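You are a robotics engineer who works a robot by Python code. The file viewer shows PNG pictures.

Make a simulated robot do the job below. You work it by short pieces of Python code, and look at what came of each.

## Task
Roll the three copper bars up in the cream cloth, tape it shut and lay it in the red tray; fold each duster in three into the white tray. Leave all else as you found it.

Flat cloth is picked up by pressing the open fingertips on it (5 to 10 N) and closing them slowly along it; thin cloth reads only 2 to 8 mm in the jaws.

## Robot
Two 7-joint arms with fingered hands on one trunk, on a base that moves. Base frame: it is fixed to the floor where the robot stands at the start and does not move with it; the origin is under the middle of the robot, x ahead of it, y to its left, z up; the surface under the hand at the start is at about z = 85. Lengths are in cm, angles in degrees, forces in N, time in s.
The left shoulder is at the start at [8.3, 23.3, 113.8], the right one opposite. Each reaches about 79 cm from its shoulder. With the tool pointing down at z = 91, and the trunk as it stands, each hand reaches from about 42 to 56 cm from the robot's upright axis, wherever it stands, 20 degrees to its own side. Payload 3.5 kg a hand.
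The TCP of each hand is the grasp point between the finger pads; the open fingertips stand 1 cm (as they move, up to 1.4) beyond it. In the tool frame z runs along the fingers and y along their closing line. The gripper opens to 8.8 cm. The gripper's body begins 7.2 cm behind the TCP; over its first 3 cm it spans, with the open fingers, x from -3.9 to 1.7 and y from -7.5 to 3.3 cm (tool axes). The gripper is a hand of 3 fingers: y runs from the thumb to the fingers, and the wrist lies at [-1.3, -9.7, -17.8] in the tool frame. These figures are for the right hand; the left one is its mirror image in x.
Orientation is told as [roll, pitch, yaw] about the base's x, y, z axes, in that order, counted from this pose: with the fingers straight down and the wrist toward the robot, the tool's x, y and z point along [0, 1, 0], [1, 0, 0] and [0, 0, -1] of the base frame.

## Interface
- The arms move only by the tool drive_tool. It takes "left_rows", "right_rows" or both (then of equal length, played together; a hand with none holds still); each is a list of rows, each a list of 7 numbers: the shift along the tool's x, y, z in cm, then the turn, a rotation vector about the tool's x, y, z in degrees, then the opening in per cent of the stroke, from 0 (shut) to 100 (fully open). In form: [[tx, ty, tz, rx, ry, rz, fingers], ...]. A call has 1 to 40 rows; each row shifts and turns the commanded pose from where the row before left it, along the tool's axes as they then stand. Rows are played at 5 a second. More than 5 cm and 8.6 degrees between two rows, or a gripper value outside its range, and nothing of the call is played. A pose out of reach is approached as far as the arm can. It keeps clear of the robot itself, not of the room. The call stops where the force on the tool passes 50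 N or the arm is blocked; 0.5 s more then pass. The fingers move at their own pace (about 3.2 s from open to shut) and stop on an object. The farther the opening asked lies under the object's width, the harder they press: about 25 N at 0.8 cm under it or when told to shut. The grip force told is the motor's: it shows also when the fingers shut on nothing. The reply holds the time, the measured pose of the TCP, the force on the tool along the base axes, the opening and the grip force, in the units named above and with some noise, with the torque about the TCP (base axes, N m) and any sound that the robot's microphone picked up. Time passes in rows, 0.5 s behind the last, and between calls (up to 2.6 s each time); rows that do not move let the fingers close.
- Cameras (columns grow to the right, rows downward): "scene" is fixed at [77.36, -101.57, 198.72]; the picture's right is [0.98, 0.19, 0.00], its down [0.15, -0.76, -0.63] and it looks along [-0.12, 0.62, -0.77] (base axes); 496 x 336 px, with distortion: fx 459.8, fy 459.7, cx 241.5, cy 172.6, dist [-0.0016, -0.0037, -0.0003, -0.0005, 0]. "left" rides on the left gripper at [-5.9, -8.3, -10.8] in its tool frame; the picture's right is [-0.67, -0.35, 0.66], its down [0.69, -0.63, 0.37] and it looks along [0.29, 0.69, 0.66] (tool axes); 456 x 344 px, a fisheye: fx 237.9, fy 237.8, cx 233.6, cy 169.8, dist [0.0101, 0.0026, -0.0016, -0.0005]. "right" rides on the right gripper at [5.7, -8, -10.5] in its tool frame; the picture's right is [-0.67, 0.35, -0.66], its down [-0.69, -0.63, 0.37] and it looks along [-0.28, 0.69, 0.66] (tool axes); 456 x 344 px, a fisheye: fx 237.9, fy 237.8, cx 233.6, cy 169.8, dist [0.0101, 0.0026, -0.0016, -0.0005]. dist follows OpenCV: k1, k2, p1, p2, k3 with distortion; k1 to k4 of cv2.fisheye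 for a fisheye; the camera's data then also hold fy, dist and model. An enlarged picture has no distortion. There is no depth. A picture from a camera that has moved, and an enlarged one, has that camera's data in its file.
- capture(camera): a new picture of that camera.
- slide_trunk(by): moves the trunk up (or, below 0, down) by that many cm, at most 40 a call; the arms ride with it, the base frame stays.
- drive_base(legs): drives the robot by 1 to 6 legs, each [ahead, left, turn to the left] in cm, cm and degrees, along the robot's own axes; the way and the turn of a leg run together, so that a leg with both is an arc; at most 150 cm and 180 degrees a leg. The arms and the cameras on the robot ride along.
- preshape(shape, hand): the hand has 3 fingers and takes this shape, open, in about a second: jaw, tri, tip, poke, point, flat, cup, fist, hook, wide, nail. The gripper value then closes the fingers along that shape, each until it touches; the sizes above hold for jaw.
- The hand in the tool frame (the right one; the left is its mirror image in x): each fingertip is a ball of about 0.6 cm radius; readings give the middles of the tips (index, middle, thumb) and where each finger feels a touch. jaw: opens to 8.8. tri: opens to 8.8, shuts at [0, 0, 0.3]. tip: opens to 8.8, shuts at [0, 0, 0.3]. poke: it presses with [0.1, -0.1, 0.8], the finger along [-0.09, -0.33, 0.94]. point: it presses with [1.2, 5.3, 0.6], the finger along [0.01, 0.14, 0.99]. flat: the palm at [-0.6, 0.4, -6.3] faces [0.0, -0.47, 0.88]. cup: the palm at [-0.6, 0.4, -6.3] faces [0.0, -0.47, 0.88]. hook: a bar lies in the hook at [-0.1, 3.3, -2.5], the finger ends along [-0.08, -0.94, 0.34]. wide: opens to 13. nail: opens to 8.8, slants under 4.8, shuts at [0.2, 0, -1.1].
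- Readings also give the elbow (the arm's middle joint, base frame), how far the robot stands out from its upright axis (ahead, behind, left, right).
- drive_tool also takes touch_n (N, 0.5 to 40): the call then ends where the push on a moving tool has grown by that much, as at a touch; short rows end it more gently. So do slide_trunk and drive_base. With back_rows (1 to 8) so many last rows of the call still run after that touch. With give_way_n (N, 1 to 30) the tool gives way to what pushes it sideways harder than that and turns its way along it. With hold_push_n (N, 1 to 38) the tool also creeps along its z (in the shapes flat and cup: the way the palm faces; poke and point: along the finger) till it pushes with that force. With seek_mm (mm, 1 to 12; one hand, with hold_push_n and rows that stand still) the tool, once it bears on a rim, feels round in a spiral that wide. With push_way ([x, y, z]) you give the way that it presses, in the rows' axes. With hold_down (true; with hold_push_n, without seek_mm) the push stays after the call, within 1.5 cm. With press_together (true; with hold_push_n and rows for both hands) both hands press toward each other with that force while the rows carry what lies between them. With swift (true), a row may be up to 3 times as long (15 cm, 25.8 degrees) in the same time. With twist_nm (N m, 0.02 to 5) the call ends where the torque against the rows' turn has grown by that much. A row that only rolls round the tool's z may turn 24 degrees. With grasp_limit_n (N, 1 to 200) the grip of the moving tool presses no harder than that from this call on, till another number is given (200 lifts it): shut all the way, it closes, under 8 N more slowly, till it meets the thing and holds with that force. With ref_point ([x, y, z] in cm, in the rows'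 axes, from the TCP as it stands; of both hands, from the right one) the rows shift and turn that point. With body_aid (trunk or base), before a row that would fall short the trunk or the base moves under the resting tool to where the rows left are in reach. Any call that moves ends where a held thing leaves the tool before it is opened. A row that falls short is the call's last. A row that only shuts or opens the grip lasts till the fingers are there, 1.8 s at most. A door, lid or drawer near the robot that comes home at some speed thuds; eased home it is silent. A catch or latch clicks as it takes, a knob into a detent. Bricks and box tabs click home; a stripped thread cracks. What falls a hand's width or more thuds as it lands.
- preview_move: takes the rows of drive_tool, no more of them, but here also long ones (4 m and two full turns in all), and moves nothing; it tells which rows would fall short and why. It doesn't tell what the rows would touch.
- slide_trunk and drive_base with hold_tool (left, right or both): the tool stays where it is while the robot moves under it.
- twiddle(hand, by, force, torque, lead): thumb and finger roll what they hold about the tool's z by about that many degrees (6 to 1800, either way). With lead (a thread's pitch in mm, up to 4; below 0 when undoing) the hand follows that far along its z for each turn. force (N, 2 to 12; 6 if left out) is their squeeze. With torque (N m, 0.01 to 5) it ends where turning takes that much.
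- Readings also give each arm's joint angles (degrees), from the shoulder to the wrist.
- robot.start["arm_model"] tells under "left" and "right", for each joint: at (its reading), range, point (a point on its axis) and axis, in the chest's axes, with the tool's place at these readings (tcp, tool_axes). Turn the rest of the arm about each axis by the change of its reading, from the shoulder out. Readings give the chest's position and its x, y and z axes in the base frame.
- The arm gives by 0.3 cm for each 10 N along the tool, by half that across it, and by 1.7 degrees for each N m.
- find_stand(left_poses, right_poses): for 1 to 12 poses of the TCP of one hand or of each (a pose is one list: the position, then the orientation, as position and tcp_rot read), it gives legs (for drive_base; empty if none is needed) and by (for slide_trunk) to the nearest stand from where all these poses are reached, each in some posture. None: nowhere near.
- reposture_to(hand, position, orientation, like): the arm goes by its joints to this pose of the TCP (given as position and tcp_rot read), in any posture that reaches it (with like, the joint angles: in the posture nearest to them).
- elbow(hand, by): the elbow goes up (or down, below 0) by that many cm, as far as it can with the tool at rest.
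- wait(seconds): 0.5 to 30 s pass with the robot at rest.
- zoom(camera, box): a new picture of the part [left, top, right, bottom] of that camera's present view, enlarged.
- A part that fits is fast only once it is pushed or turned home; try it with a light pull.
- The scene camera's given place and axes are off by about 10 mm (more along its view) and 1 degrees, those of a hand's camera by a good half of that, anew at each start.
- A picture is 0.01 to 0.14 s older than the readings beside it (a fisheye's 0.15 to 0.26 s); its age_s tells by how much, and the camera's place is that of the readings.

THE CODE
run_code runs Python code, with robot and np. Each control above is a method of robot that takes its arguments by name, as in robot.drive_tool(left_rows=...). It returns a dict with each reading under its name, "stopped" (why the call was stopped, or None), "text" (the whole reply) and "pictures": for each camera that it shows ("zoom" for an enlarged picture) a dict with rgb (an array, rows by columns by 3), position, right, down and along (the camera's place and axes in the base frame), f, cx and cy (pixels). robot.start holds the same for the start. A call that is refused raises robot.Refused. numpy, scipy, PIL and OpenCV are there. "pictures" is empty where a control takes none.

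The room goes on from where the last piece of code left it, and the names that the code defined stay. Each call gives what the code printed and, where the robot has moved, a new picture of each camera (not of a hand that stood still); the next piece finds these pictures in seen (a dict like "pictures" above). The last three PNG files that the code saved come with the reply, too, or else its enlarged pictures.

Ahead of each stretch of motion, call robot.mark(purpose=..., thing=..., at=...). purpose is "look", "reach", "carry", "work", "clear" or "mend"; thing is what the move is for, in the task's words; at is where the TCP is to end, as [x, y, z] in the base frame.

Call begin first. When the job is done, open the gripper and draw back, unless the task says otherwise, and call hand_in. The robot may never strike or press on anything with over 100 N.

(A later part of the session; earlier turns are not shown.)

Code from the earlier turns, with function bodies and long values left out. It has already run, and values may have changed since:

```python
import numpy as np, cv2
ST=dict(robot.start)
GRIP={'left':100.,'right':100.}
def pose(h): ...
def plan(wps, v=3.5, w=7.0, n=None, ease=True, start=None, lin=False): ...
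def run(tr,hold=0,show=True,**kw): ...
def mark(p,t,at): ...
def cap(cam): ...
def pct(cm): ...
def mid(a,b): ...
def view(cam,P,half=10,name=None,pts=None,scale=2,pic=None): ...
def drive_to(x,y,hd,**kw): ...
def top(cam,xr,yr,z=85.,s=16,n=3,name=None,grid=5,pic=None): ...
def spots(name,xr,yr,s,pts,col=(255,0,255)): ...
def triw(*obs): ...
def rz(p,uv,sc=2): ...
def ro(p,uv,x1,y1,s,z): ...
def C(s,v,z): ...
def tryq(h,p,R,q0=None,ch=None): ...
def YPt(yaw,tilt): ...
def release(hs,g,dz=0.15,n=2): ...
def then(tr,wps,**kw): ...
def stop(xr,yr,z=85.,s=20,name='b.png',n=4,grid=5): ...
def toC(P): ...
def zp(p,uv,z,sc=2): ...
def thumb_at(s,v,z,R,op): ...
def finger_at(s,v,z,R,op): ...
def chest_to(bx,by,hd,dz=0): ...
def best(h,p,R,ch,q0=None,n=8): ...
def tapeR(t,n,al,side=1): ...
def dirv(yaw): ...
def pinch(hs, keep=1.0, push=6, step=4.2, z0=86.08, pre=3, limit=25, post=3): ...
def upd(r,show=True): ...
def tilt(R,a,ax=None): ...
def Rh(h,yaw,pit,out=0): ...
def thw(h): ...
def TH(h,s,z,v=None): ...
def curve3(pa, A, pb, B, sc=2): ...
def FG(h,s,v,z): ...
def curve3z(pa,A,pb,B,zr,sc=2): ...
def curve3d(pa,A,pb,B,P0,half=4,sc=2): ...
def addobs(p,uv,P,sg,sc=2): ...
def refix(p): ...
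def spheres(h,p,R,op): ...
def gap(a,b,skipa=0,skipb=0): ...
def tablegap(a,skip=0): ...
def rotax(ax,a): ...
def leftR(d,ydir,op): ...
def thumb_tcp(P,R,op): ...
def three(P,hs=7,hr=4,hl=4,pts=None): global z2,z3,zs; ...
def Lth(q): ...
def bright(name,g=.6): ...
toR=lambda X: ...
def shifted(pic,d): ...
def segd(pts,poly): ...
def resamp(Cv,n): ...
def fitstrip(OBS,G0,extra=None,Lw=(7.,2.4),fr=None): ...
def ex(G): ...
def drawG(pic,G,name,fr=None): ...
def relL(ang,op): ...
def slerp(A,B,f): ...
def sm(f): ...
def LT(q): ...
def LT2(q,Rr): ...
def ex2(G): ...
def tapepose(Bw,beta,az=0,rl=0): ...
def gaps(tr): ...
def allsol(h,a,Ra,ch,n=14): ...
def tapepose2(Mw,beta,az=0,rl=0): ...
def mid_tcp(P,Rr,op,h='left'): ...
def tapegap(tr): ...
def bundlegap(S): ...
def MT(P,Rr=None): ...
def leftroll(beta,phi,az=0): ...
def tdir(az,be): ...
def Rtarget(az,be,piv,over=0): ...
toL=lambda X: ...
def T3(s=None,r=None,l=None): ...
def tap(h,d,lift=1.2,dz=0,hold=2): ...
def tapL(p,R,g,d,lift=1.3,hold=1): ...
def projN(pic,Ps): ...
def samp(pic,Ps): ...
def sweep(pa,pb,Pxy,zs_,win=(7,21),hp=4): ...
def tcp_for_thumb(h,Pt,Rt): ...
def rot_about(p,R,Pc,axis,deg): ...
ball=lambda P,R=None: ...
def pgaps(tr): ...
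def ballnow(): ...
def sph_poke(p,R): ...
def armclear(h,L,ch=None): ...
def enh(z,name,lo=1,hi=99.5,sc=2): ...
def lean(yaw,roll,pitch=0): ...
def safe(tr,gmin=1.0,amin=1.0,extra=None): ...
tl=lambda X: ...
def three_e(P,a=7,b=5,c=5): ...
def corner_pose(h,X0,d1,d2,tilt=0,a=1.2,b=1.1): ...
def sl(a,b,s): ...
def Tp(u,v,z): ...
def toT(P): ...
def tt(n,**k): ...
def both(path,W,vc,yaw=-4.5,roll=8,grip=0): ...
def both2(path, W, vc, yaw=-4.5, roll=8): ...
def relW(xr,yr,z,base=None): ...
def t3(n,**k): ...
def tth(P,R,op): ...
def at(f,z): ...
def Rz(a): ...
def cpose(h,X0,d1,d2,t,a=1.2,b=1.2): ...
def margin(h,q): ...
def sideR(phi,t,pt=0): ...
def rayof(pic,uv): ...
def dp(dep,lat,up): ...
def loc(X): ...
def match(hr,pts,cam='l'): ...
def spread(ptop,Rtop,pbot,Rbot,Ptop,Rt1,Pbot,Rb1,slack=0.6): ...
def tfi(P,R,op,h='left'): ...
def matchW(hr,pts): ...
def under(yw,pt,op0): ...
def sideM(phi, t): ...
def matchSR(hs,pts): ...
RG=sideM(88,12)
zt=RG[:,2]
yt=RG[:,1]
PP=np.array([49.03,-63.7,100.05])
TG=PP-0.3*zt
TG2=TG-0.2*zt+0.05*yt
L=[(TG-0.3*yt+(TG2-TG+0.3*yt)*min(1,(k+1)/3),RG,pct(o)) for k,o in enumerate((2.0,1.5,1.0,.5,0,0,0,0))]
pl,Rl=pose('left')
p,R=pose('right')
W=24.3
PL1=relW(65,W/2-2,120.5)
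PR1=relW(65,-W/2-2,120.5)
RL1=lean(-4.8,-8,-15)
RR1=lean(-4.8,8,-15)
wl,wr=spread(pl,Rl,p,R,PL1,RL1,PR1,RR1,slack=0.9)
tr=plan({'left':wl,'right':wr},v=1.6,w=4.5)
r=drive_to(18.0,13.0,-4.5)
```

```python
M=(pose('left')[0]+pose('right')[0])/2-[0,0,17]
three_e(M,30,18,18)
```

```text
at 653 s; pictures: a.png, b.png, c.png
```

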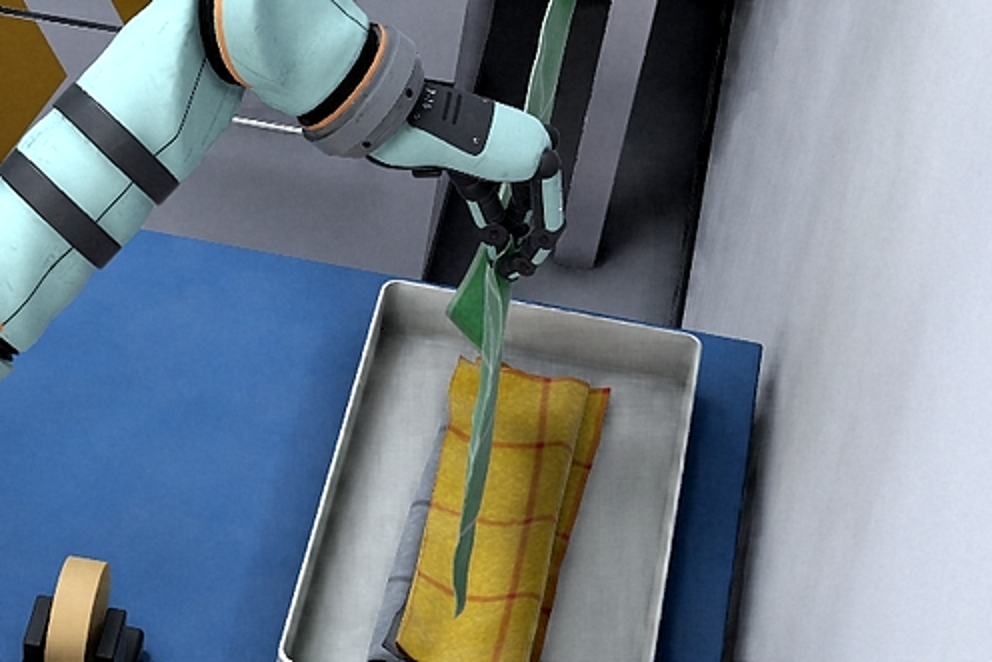

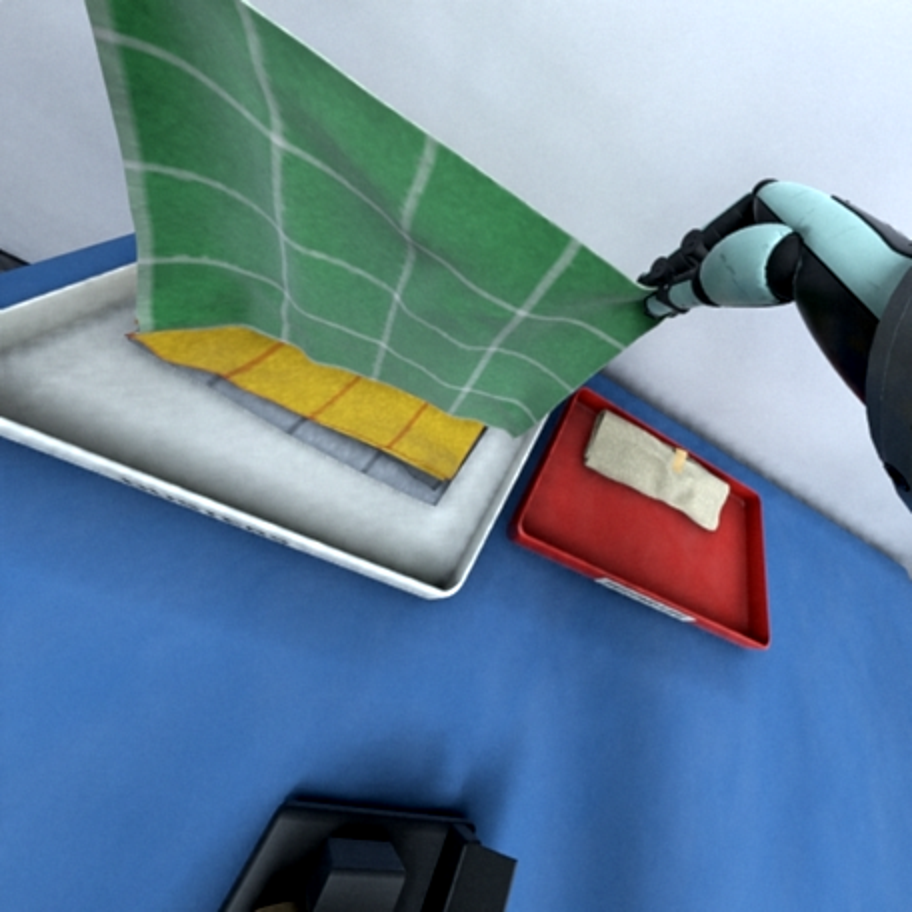

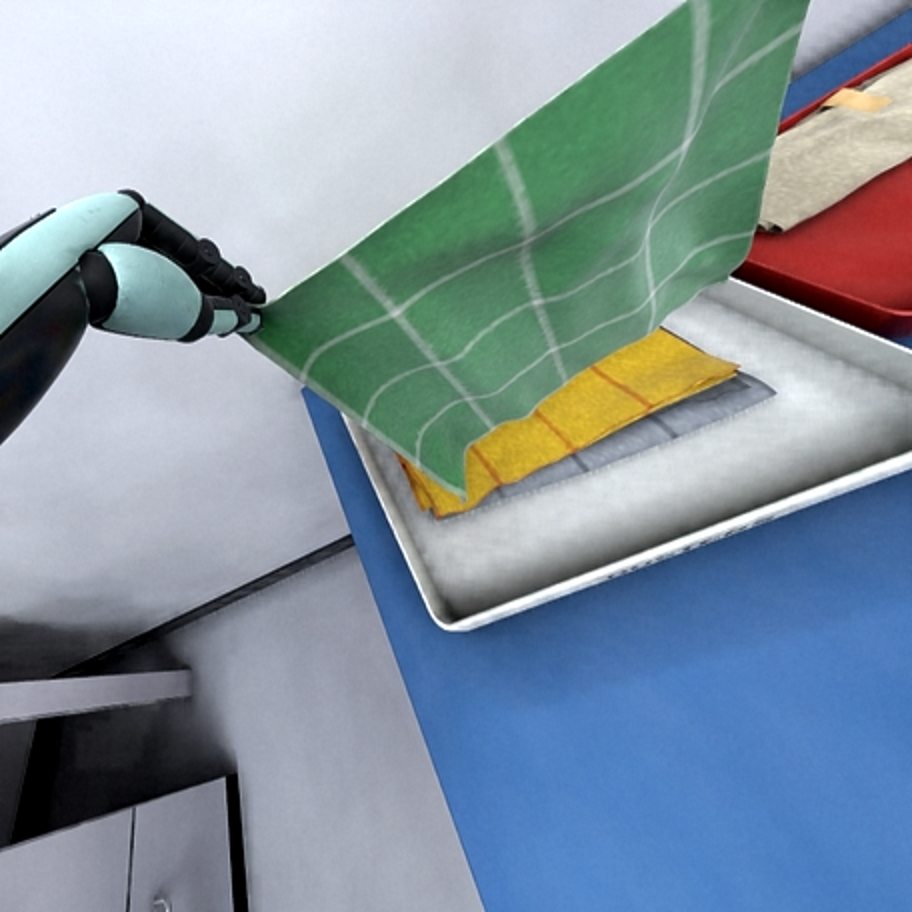

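```python
G={}
G['11']=tt('g11',r=(277,141),l=(394,314)); G['12']=tt('g12',r=(407,238),l=(527,241)); G['13']=tt('g13',r=(520,315),l=(688,145))
G['21']=tt('g21',r=(281,234),l=(440,365));G['22']=tt('g22',r=(398,296),l=(536,302)); G['23']=tt('g23',r=(492,350),l=(646,246))
G['31']=tt('g31',r=(287,299),l=(469,400));G['32']=tt('g32',r=(385,346),l=(555,350)); G['33']=tt('g33',r=(468,390),l=(652,296))
tt('t2',r=(433,136),l=(497,143));tt('t1',r=(240,2),l=(345,254))
tt('b1',r=(286,341),l=(494,427));tt('b2',r=(376,378),l=(566,381));tt('b3',r=(449,414),l=(655,327))
tt('BL',s=(446,314),r=(136,333),l=(467,501)); tt('BR',s=(458,616),r=(516,436),l=(729,279))
tt('L3',r=(137,262),l=(418,460)); tt('L2',r=(125,165),l=(365,424))
for a_,b_ in [('11','12'),('12','13'),('12','22'),('22','32'),('13','23'),('11','21')]: print(a_,b_,np.linalg.norm(G[a_]-G[b_]).round(2))
tt('yel near mid',r=(312,418),l=(573,452))
```

```text
g11 [ -2.3   5.1 114. ] [0.02 0.02]
g12 [ -2.9  -2.  114.1] [0.03 0.03]
g13 [ -3.3  -8.8 114.3] [0.03 0.03]
g21 [ -2.4   4.8 107.2] [0.02 0.02]
g22 [ -2.1  -2.1 107.2] [0.02 0.02]
g23 [ -1.7  -8.8 106.2] [0.27 0.27]
g31 [-2.1  4.6 99.6] [0.05 0.05]
g32 [-2.  -2.4 99.9] [0.04 0.04]
g33 [-1.8 -9.3 99.8] [0.07 0.07]
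t2 [ -3.1  -1.8 120.7] [0.05 0.05]
t1 [ -3.3   5.2 120.6] [0.03 0.03]
b1 [-2.4  4.3 93.6] [0. 0.]
b2 [-1.8 -2.6 93.6] [0.03 0.03]
b3 [-2.1 -9.3 95.5] [0.12 0.12]
BL [-6.   9.6 94.7] [0.03 0.04 0.04]
BR [ -1.  -15.7  94.3] [0.07 0.08 0.15]
L3 [ -4.5  10.2 100.9] [0.18 0.18]
L2 [ -3.6  11.  107.7] [0.05 0.05]
11 12 7.13
12 13 6.84
12 22 6.9
22 32 7.27
13 23 8.26
11 21 6.9
yel near mid [-4.   0.1 85.4] [0.06 0.06]
at 653 s; pictures: none, as the robot has not moved
```

```python
W=24.3; vc=1.3
def ww(sk): return np.sqrt(W**2-(2*sk)**2)
path=[(3.2,117.3,-15,0.9,0,0,ww(.9)),(6.9,113.6,-17,1.9,-0.1,0,ww(1.9)),(6.6,112.5,-17,1.7,-0.2,0,ww(1.7)),(4.4,112.3,-16,0.7,-0.2,0,ww(.7)),(2.0,111.9,-15,0,-0.1,0,W)]
tr=plan(both2(path,W,vc),v=0.95,w=3)
mark('work','fold green duster in three',Tp(2,vc+W/2,111.9))
if safe(tr):
    r=run(tr)
    print(toT(pose('left')[0]),toT(pose('right')[0]))
    three_e(Tp(0,0,92),20,17,17)
    zs=view('scene',Tp(1,0,90),21,'a.png')
```

```text
preview(24 rows): every row is in reach
left fingertips at the last pose, as now bent (base frame): [[88.1, 18.8, 111.7], [88.1, 20.3, 111.3], [87.5, 19.5, 111.3]]
right fingertips at the last pose, as now bent (base frame): [[86.2, -3.9, 111.9], [86.2, -5.7, 111.5], [85.8, -4.7, 111.6]]
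gaps [10.6 25.8 26. ] arm {'left': (array([29.5, 29.1]), np.float64(0.02)), 'right': (array([25.3, 18.1]), np.float64(0.02))} OK
t 658.5 stopped: None | base [18.07, 13.04, -5.0]
  l [88.04, 19.56, 111.78] [-8.5, -15.1, -2.2] F [-0.7, -1.7, 0.5] open 0.0 grip 12.1 q [79, 41, -52, 74, 65, -75, 76]
  r [86.12, -4.62, 112.04] [8.5, -15.1, -6.6] F [0.3, 0.5, 0.7] open 0.0 grip 11.8 q [72, 31, -34, 73, 57, -83, 68]
  > left joints allow a turn about the tool's z of: [80.0, -70.0]
  > right joints allow a turn about the tool's z of: [70.0, -70.0]
  > stops so far: 1
[  2.    13.36 111.78] [  1.98 -10.9  112.04]
at 659 s; pictures: scene, right, left, b.png, c.png, a.png
```

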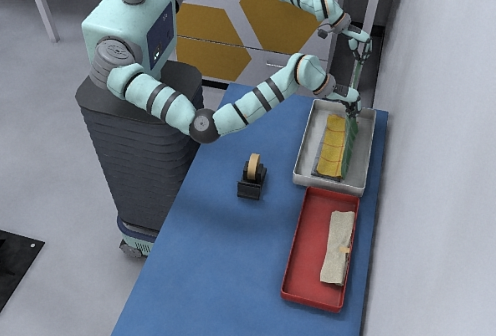

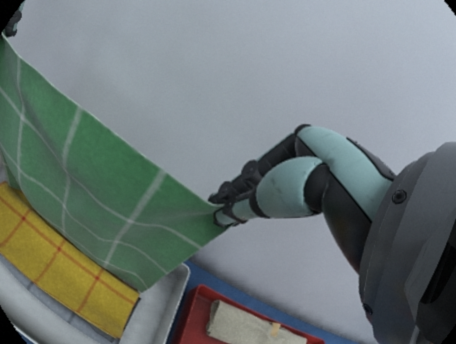

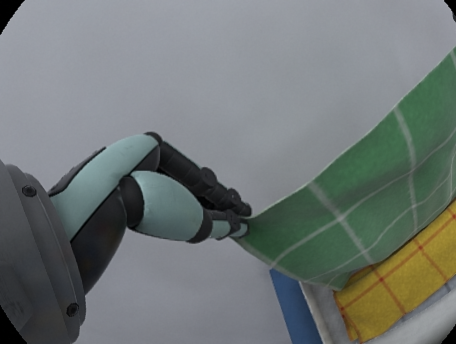

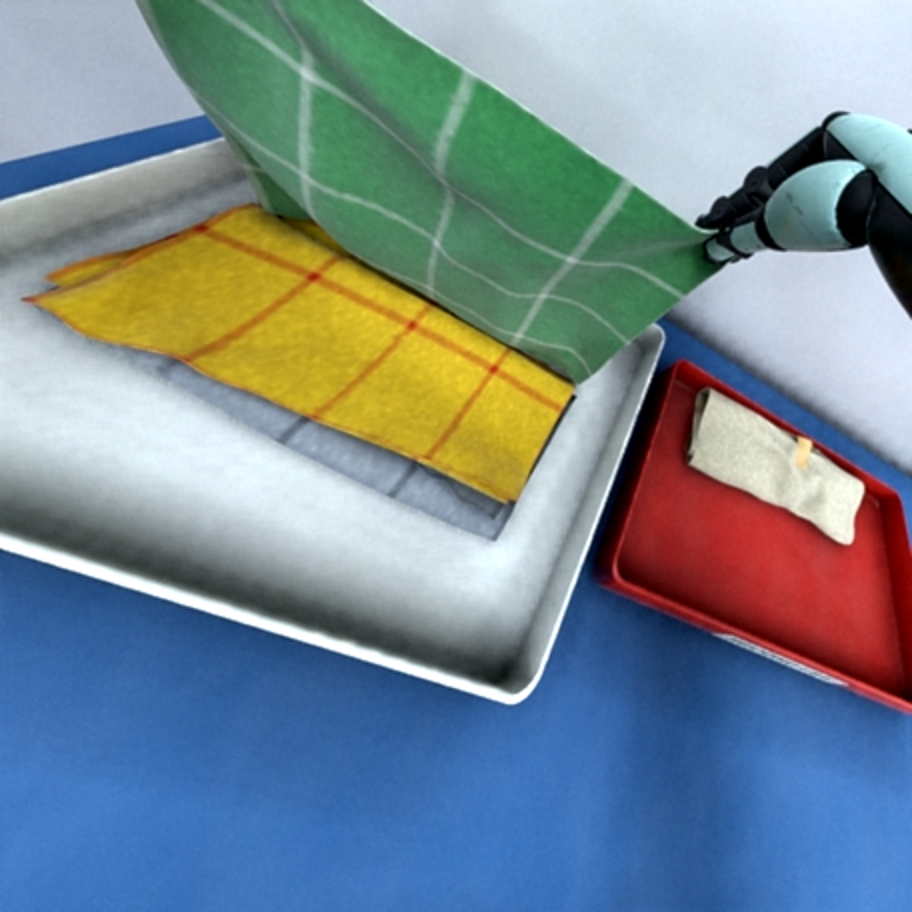

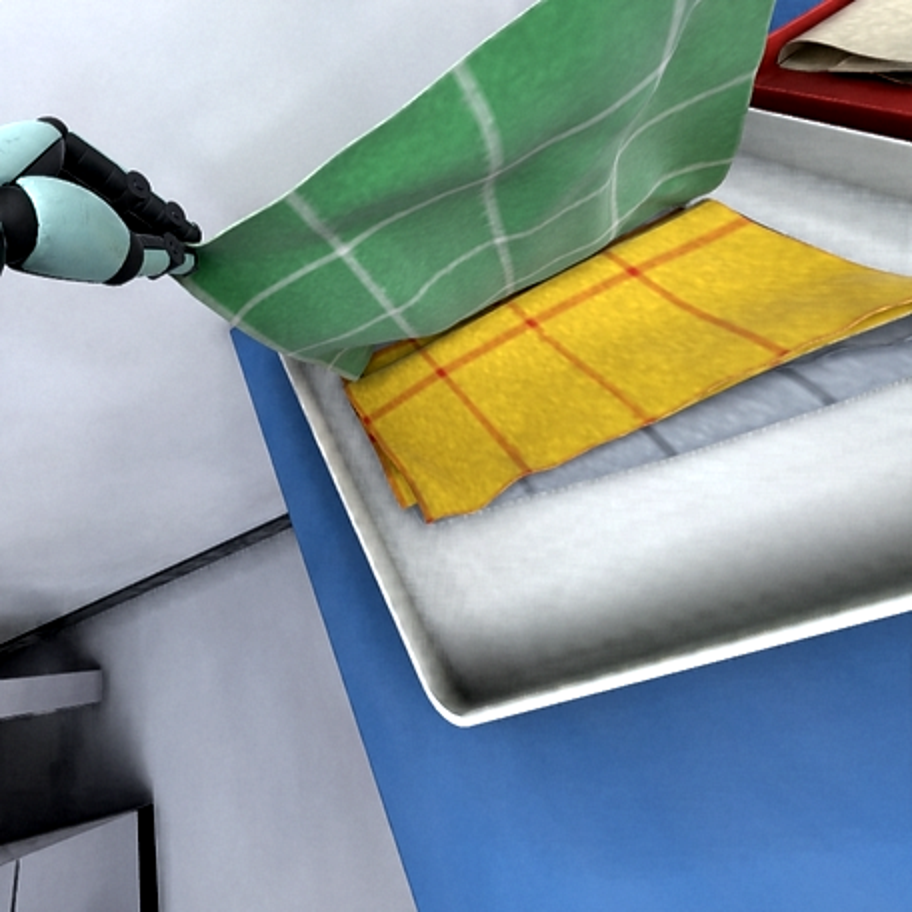

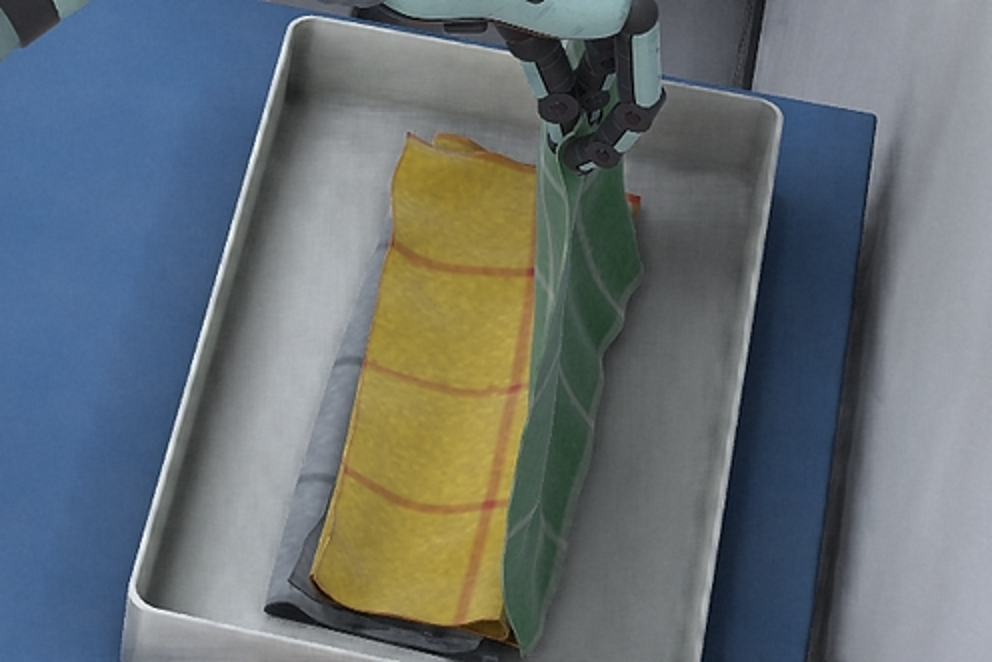

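```python
vc=1.0
path=[(-0.6,111.3,-14,-0.2,-0.05),(-2.4,110.1,-13,-0.3,0)]
tr=plan(both2(path,W,vc),v=0.9,w=3)
mark('work','fold green duster in three',Tp(-2.7,vc+W/2,110.1))
if safe(tr):
    r=run(tr)
    three_e(Tp(0,0,92),20,17,17)
    zs=view('scene',Tp(1,-1,89),21,'a.png')
```

```text
preview(8 rows): every row is in reach
left fingertips at the last pose, as now bent (base frame): [[83.4, 19.0, 110.0], [83.4, 20.5, 109.7], [82.8, 19.7, 109.7]]
right fingertips at the last pose, as now bent (base frame): [[82.1, -3.8, 109.9], [82.1, -5.6, 109.6], [81.7, -4.6, 109.7]]
gaps [10.6 24.1 24.1] arm {'left': (array([28.4, 28.9]), np.float64(0.01)), 'right': (array([22.9, 16.9]), np.float64(0.01))} OK
t 660.7 stopped: None | base [18.08, 13.04, -5.0]
  l [83.32, 19.75, 110.1] [-8.1, -12.6, -2.8] F [-0.7, -1.0, 1.0] open 0.0 grip 11.5 q [75, 45, -52, 88, 67, -82, 85]
  r [82.01, -4.53, 110.08] [8.3, -12.5, -6.5] F [-0.4, 0.2, -0.9] open 0.0 grip 12.0 q [67, 34, -33, 84, 60, -92, 75]
  > left joints allow a turn about the tool's z of: [100.0, -80.0]
  > right joints allow a turn about the tool's z of: [90.0, -90.0]
  > stops so far: 1
at 661 s; pictures: scene, right, left, b.png, c.png, a.png
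```

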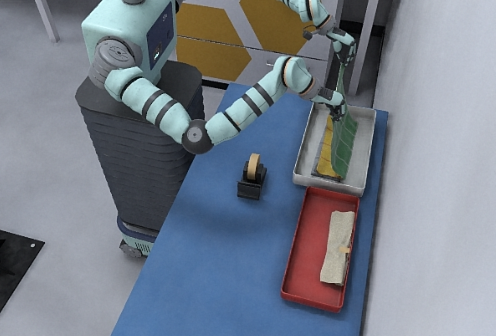

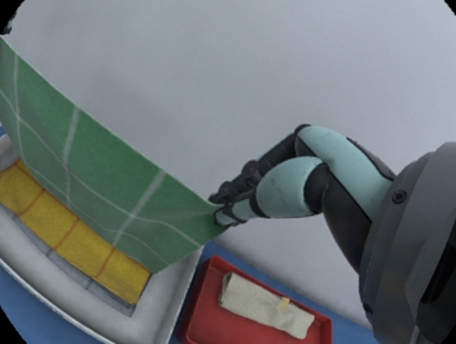

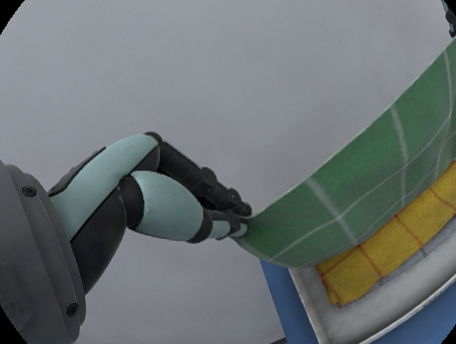

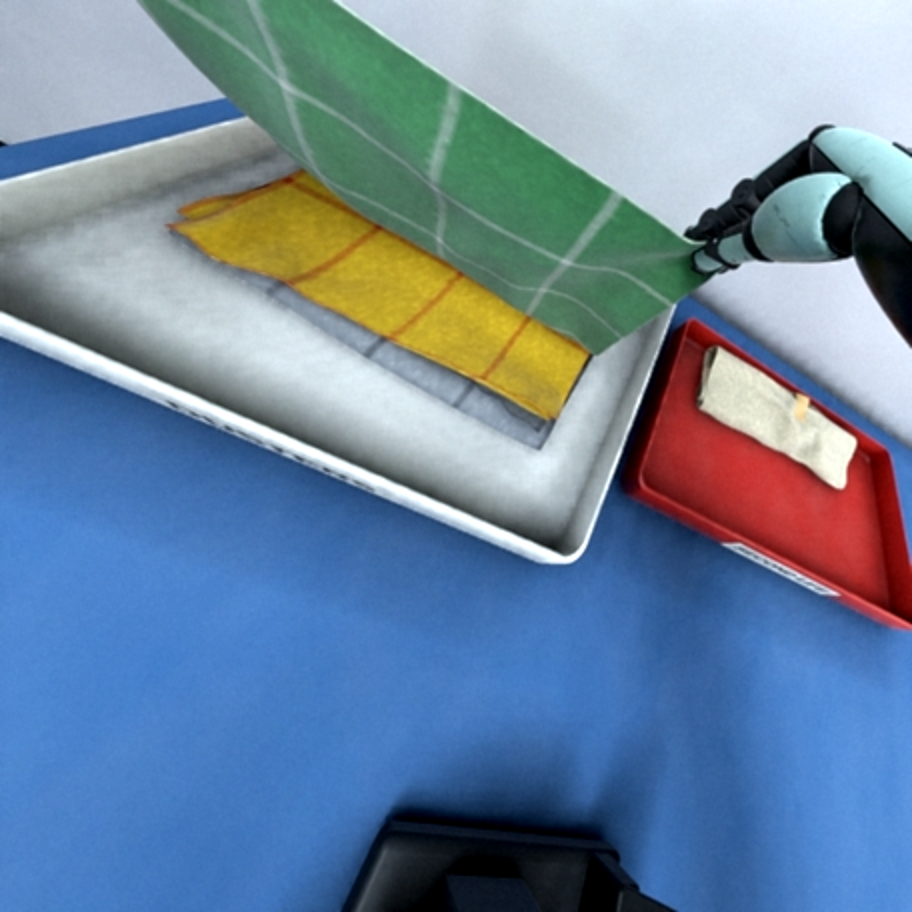

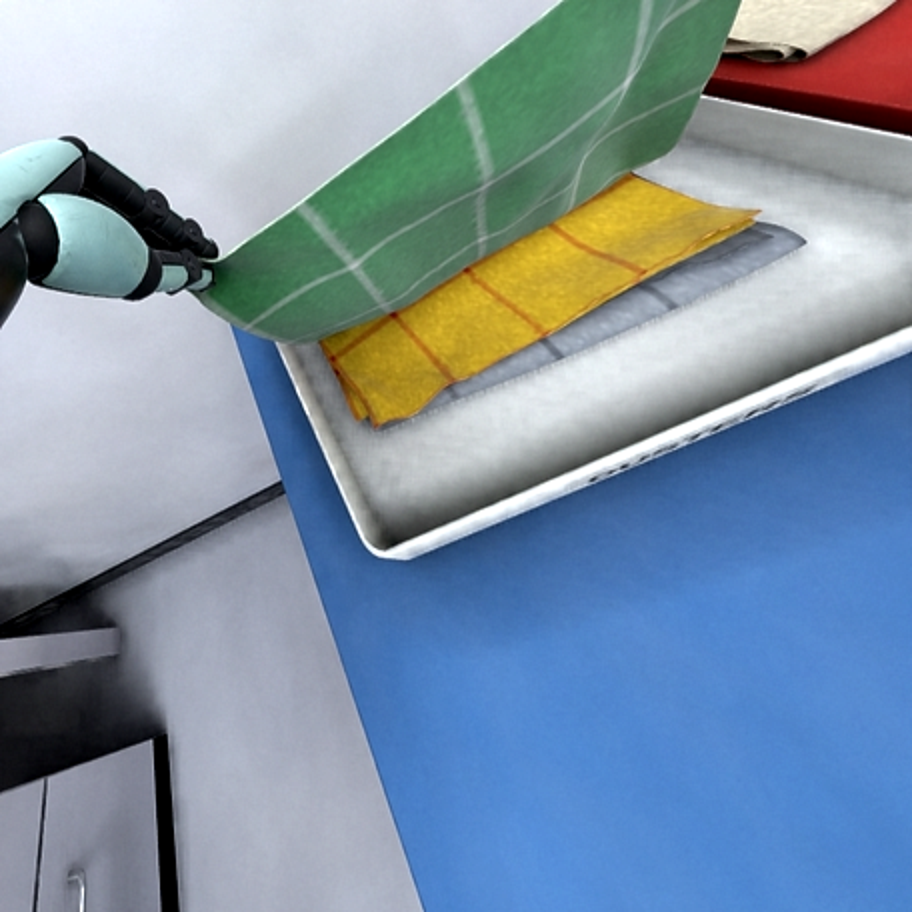

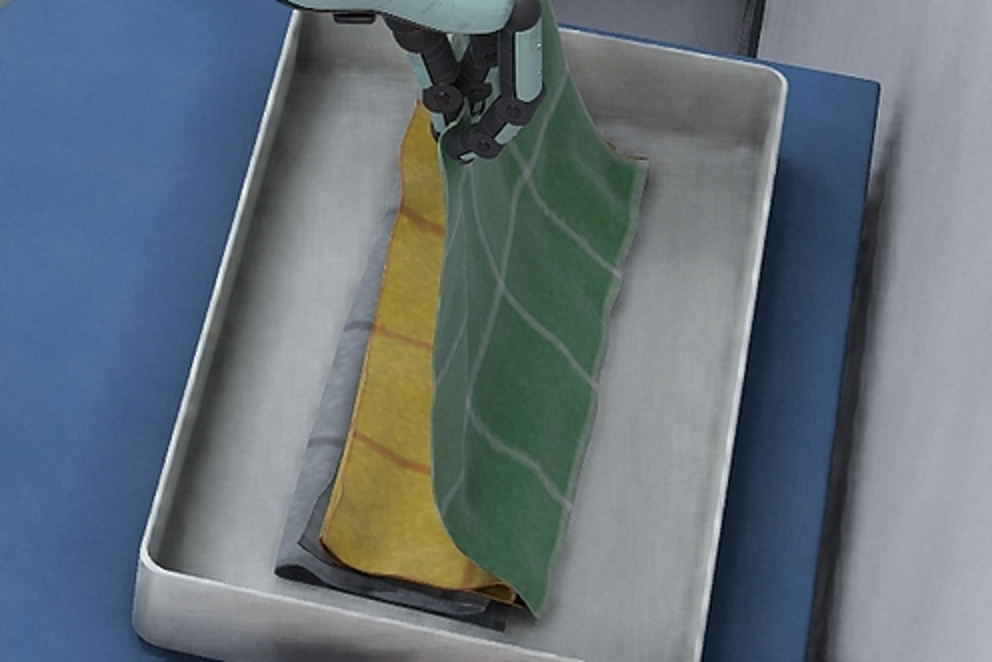

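```python
for uv in [(647,161),(621,275),(598,386),(571,509),(538,617)]: print(uv,np.round(toT(zp(zs,uv,86.5)),1))
tt('g11',r=(285,87),l=(352,267)); tt('g12',r=(435,187),l=(485,184)); tt('g13',r=(567,262),l=(627,85))
tt('g22',r=(441,226),l=(483,237)); tt('g23',r=(545,287),l=(583,160))
```

```text
(647, 161) [ 5.8 13.6 86.5]
(621, 275) [ 5.6  6.2 86.5]
(598, 386) [ 5.5 -0.5 86.5]
(571, 509) [ 5.3 -7.7 86.5]
(538, 617) [  4.8 -13.7  86.5]
g11 [ -2.9   7.6 103.6] [0.02 0.02]
g12 [ -3.2   0.5 103.8] [0.01 0.01]
g13 [ -2.7  -6.4 103.6] [0.08 0.08]
g22 [-1.9  0.6 98.1] [0.31 0.31]
g23 [-1.1 -6.3 97.5] [0.08 0.08]
at 661 s; pictures: none, as the robot has not moved
```

```python
vc=0.6
path=[(-3.9,109.2,-12,-0.3,0),(-4.1,107.6,-12,-0.1,0),(-3.6,106.0,-12,0.1,0),(-2.8,104.9,-12,0.15,0),(1.5,101.1,-14,0.2,0),(5.9,97.2,-16,0.2,0)]
tr=plan(both2(path,W,vc),v=1.0,w=3)
mark('work','fold green duster in three',Tp(5.9,vc+W/2,97.2))
if safe(tr):
    r=run(tr)
    print(toT(pose('left')[0]),toT(pose('right')[0]))
    three_e(Tp(0,0,88),20,14,14)
    zs=view('scene',Tp(0,-3,88),19,'a.png')
```

```text
preview(20 rows): every row is in reach
left fingertips at the last pose, as now bent (base frame): [[92.2, 17.9, 97.1], [92.2, 19.4, 96.8], [91.6, 18.6, 96.7]]
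right fingertips at the last pose, as now bent (base frame): [[89.9, -4.9, 97.1], [89.9, -6.6, 96.7], [89.5, -5.7, 96.8]]
gaps [10.5 11.2 11.2] arm {'left': (array([20.6, 15.8]), np.float64(0.02)), 'right': (array([19.8, 10.9]), np.float64(0.02))} OK
t 665.8 stopped: None | base [18.07, 13.04, -5.0]
  l [92.17, 18.68, 97.28] [-8.1, -15.7, -2.3] F [-2.1, -2.3, 0.1] open 0.0 grip 11.9 q [72, 28, -57, 51, 48, -50, 67]
  r [89.87, -5.6, 97.26] [7.8, -15.9, -6.5] F [-1.3, 0.7, -0.8] open 0.0 grip 12.0 q [66, 23, -40, 52, 41, -55, 58]
  > left joints allow a turn about the tool's z of: [20.0, -40.0]
  > right joints allow a turn about the tool's z of: [50.0, -20.0]
  > stops so far: 1
[ 6.18 12.8  97.28] [  5.8  -11.58  97.26]
at 666 s; pictures: scene, right, left, b.png, c.png, a.png
```

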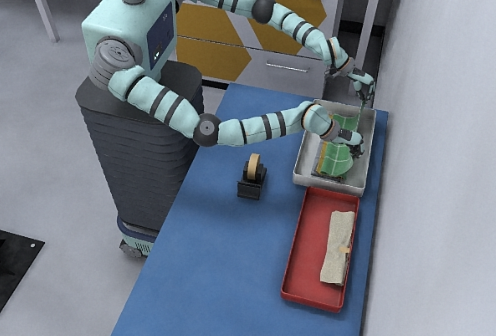

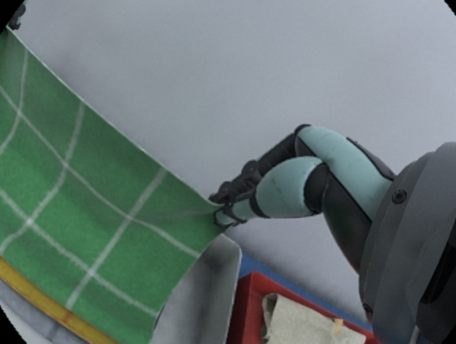

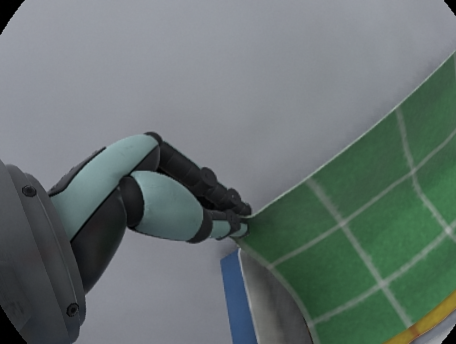

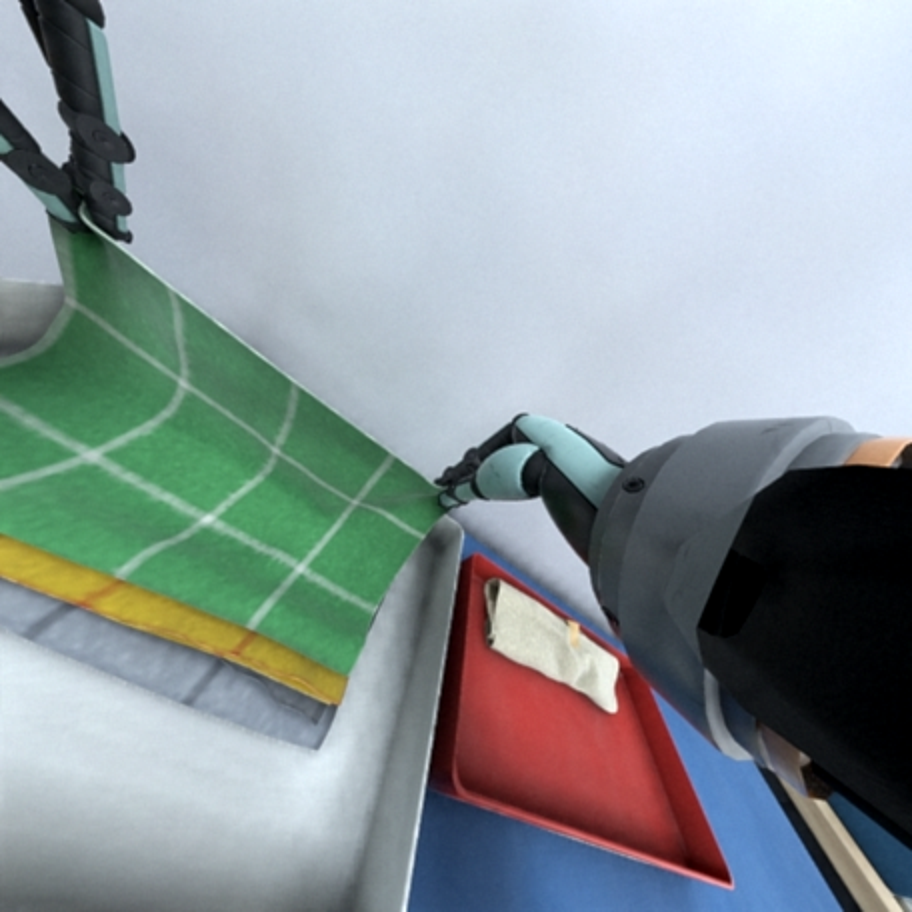

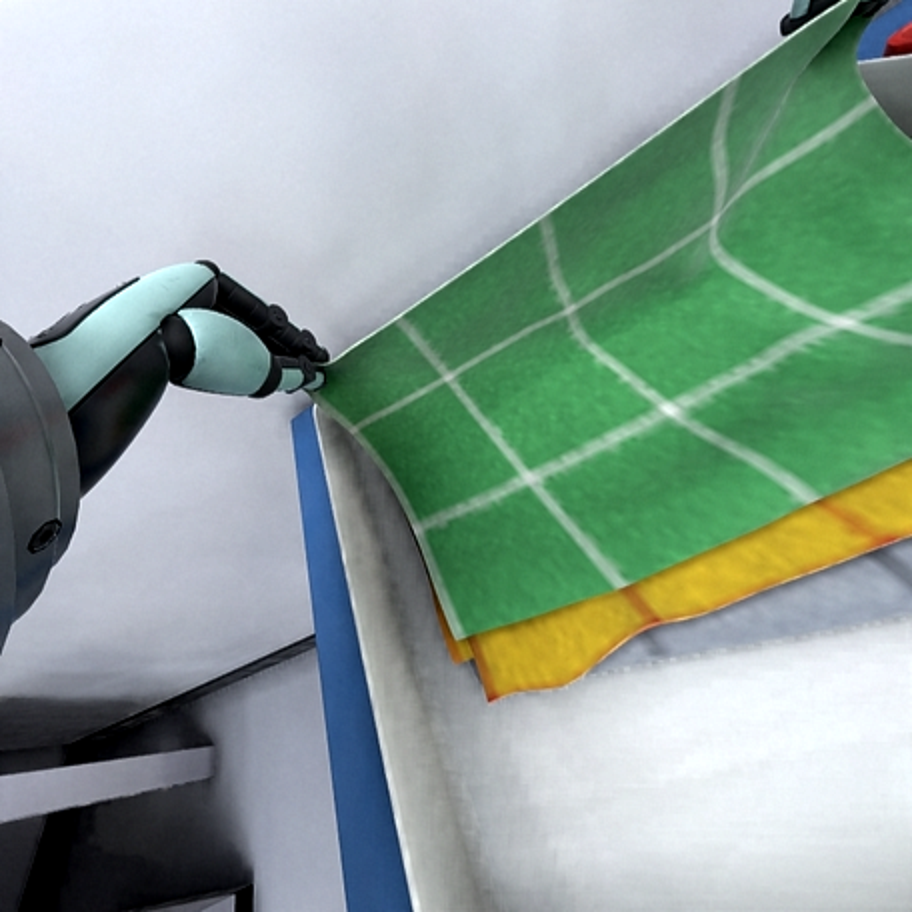

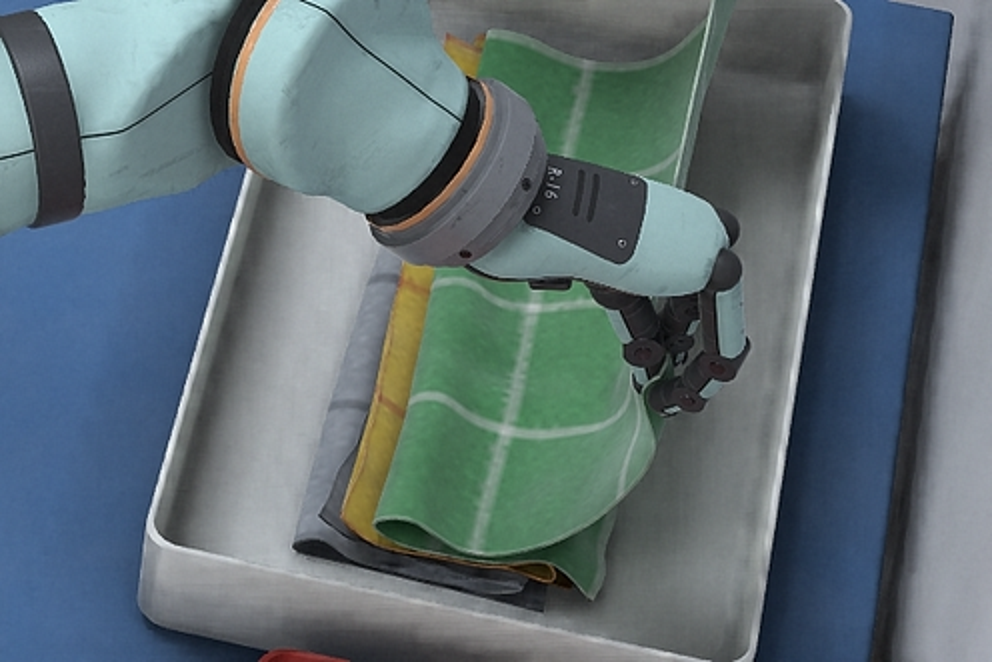

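```python
for uv,z in [((591,599),86.0),((373,524),87.6),((487,35),87.9),((410,398),87.9),((616,510),86.4)]: print(uv,np.round(toT(zp(zs,uv,z)),1))
tt('g11',r=(183,383),l=(448,378)); tt('g12',r=(277,452),l=(569,309)); tt('g13',r=(355,501),l=(716,219))
tt('g21',r=(90,456),l=(530,479)); tt('g22',r=(208,519),l=(670,409)); tt('g23',r=(302,568),l=(843,322))
tt('f2',r=(114,577),l=(814,501));
```

```text
(591, 599) [  5.3 -13.3  86. ]
(373, 524) [ -3.1 -13.3  87.6]
(487, 35) [-3.2 13.5 87.9]
(410, 398) [-2.8 -7.1 87.9]
(616, 510) [ 5.5 -9.2 86.4]
g11 [ 5.6  7.2 90.9] [0.01 0.01]
g12 [ 5.3  0.  90.7] [0.04 0.04]
g13 [ 5.  -6.7 91.2] [0.04 0.04]
g21 [ 1.1  7.1 86.5] [0. 0.]
g22 [ 1.1  0.1 86.6] [0.01 0.01]
g23 [ 1.1 -6.8 86.7] [0.05 0.05]
f2 [-3.   0.1 86.9] [0. 0.]
at 666 s; pictures: none, as the robot has not moved
```

```python
path=[(6.0,95.8,-16,0.1,0),(3.9,93.2,-15,0.1,0),(1.4,90.6,-14,0,0),(-0.5,89.0,-13,0,0)]
tr=plan(both2(path,W,vc-0.2),v=0.9,w=3)
mark('work','fold green duster in three',Tp(-0.5,vc+W/2,89.0))
if safe(tr,gmin=0.5):
    r=run(tr)
    print(toT(pose('left')[0]),toT(pose('right')[0]),ST['right_elbow'])
    three_e(Tp(-1,0,87),20,14,14)
    zs=view('scene',Tp(0,-3,88),19,'a.png')
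```

```text
preview(14 rows): every row is in reach
left fingertips at the last pose, as now bent (base frame): [[85.5, 18.2, 88.8], [85.5, 19.6, 88.5], [84.9, 18.9, 88.5]]
right fingertips at the last pose, as now bent (base frame): [[83.6, -4.5, 88.8], [83.6, -6.2, 88.5], [83.2, -5.3, 88.6]]
gaps [10.5  3.   3. ] arm {'left': (array([13.1,  8.3]), np.float64(0.01)), 'right': (array([13.1,  3.8]), np.float64(0.01))} OK
t 668.9 stopped: None | base [18.08, 13.04, -5.0]
  l [85.43, 18.9, 88.94] [-8.1, -13.1, -2.6] F [0.2, -0.2, 0.4] open 0.0 grip 11.8 q [60, 32, -59, 68, 38, -54, 81]
  r [83.52, -5.23, 89.04] [8.7, -13.0, -6.4] F [0.8, 1.3, 0.9] open 0.0 grip 12.1 q [53, 26, -42, 67, 35, -56, 67]
  > left joints allow a turn about the tool's z of: [30.0, -70.0]
  > right joints allow a turn about the tool's z of: [70.0, -30.0]
  > stops so far: 1
[-0.55 12.5  88.94] [ -0.56 -11.71  89.04] [44.0, -20.8, 105.4]
at 669 s; pictures: scene, right, left, b.png, c.png, a.png
```

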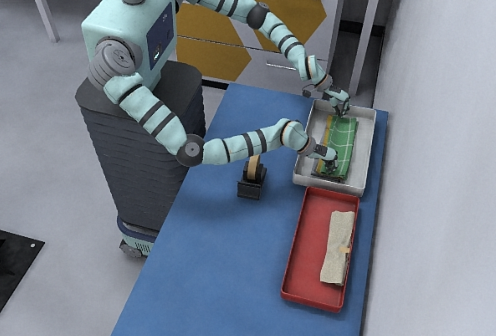

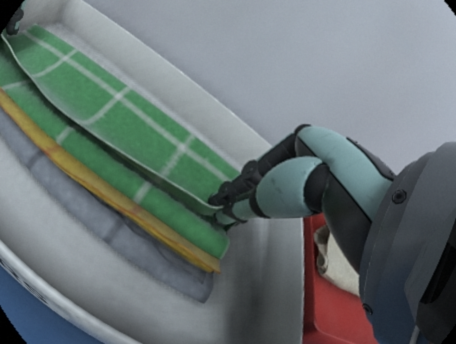

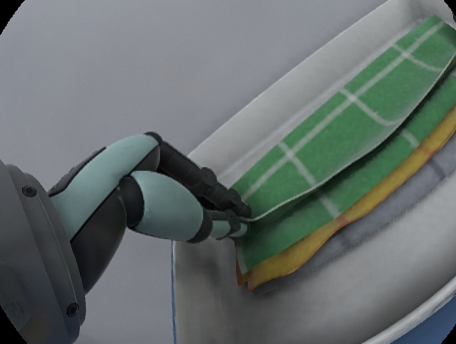

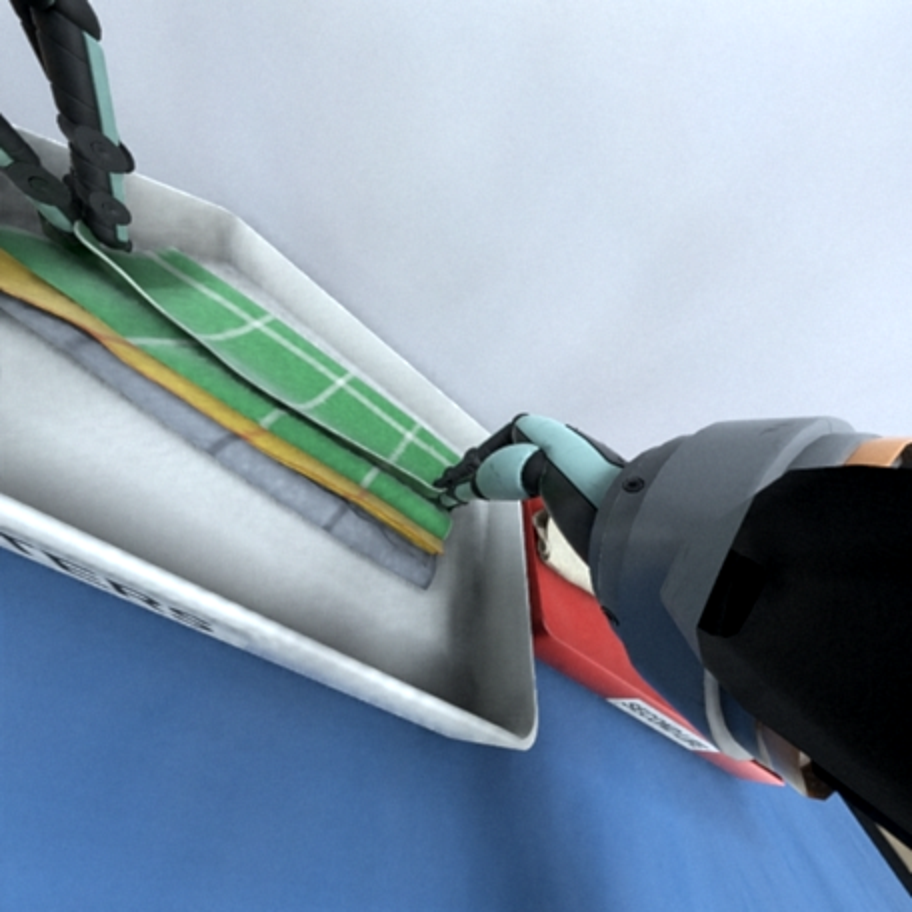

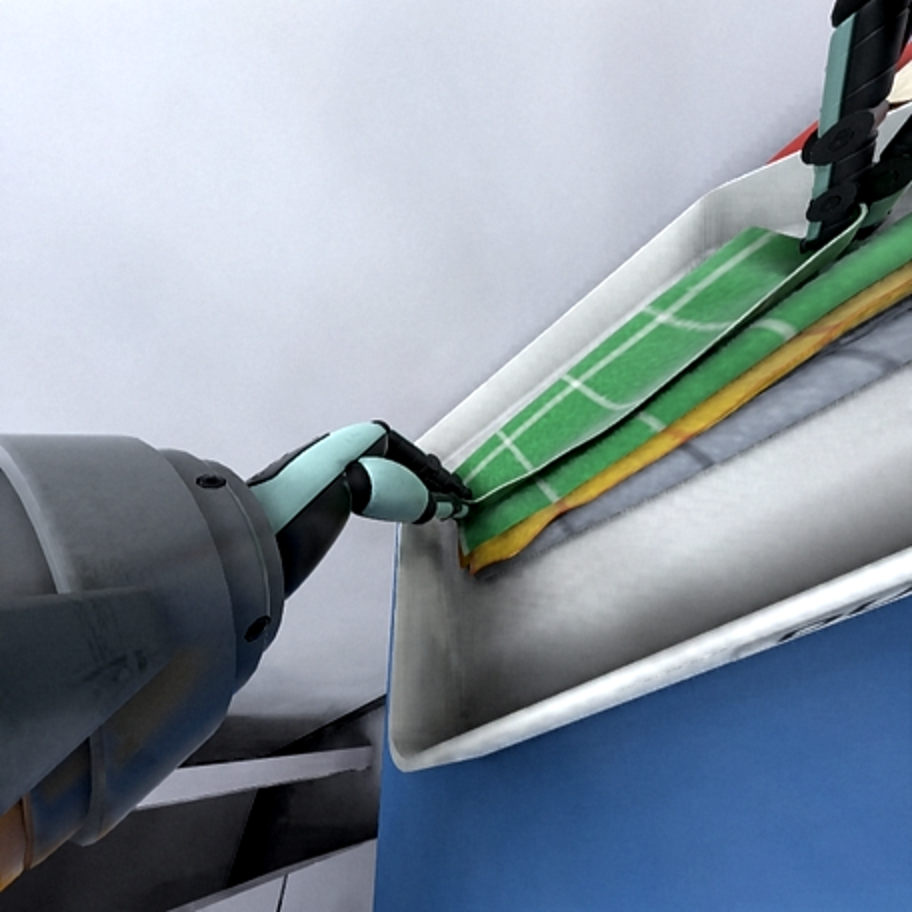

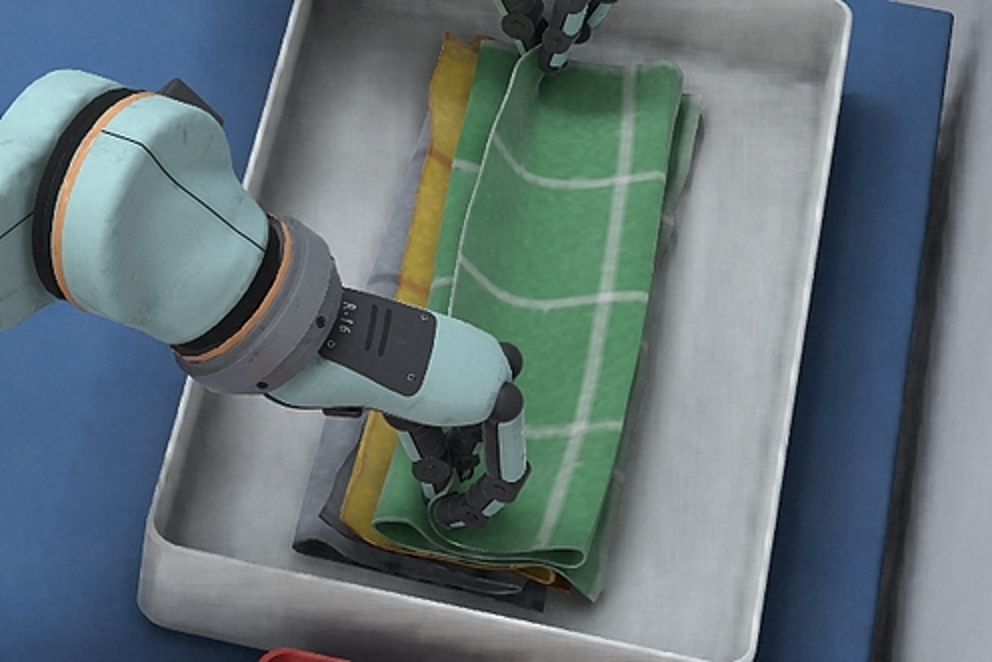

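```python
path=[(-0.8,89.2,-14,0,0,0.9),(-1.5,89.5,-14,0,0,1.9),(-2.4,90.0,-13,0,0,3.2)]
t1=plan(both2(path,W,vc-0.2),v=0.35,w=2,ease=False)
mark('clear','green duster',Tp(-2.4,vc+W/2,90.0))
if safe(t1,gmin=.5):
    r=run(t1,hold=2)
    three_e(Tp(-1,0,87),20,14,14)
    zs=view('scene',Tp(0,-3,88),19,'a.png')
```

```text
preview(7 rows): every row is in reach
left fingertips at the last pose, as now bent (base frame): [[83.7, 18.4, 89.9], [83.6, 19.9, 89.5], [83.1, 19.1, 89.5]]
right fingertips at the last pose, as now bent (base frame): [[81.8, -4.4, 89.7], [81.8, -6.1, 89.4], [81.3, -5.2, 89.5]]
gaps [10.7  3.   3. ] arm {'left': (array([13.1,  8.3]), np.float64(0.0)), 'right': (array([13.1,  3.8]), np.float64(0.0))} OK
t 671.0 stopped: None | base [18.08, 13.04, -5.0]
  l [83.6, 19.12, 90.01] [-8.3, -12.6, -2.6] F [-1.7, -2.2, 0.9] open 3.21 grip 0.0 q [58, 34, -58, 75, 39, -59, 84]
  r [81.65, -5.13, 89.93] [8.0, -12.7, -6.4] F [1.3, 1.8, -1.0] open 3.19 grip 0.1 q [50, 28, -41, 75, 35, -63, 70]
  > left joints allow a turn about the tool's z of: [30.0, -80.0]
  > right joints allow a turn about the tool's z of: [80.0, -30.0]
  > stops so far: 1
at 671 s; pictures: scene, right, left, b.png, c.png, a.png
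```

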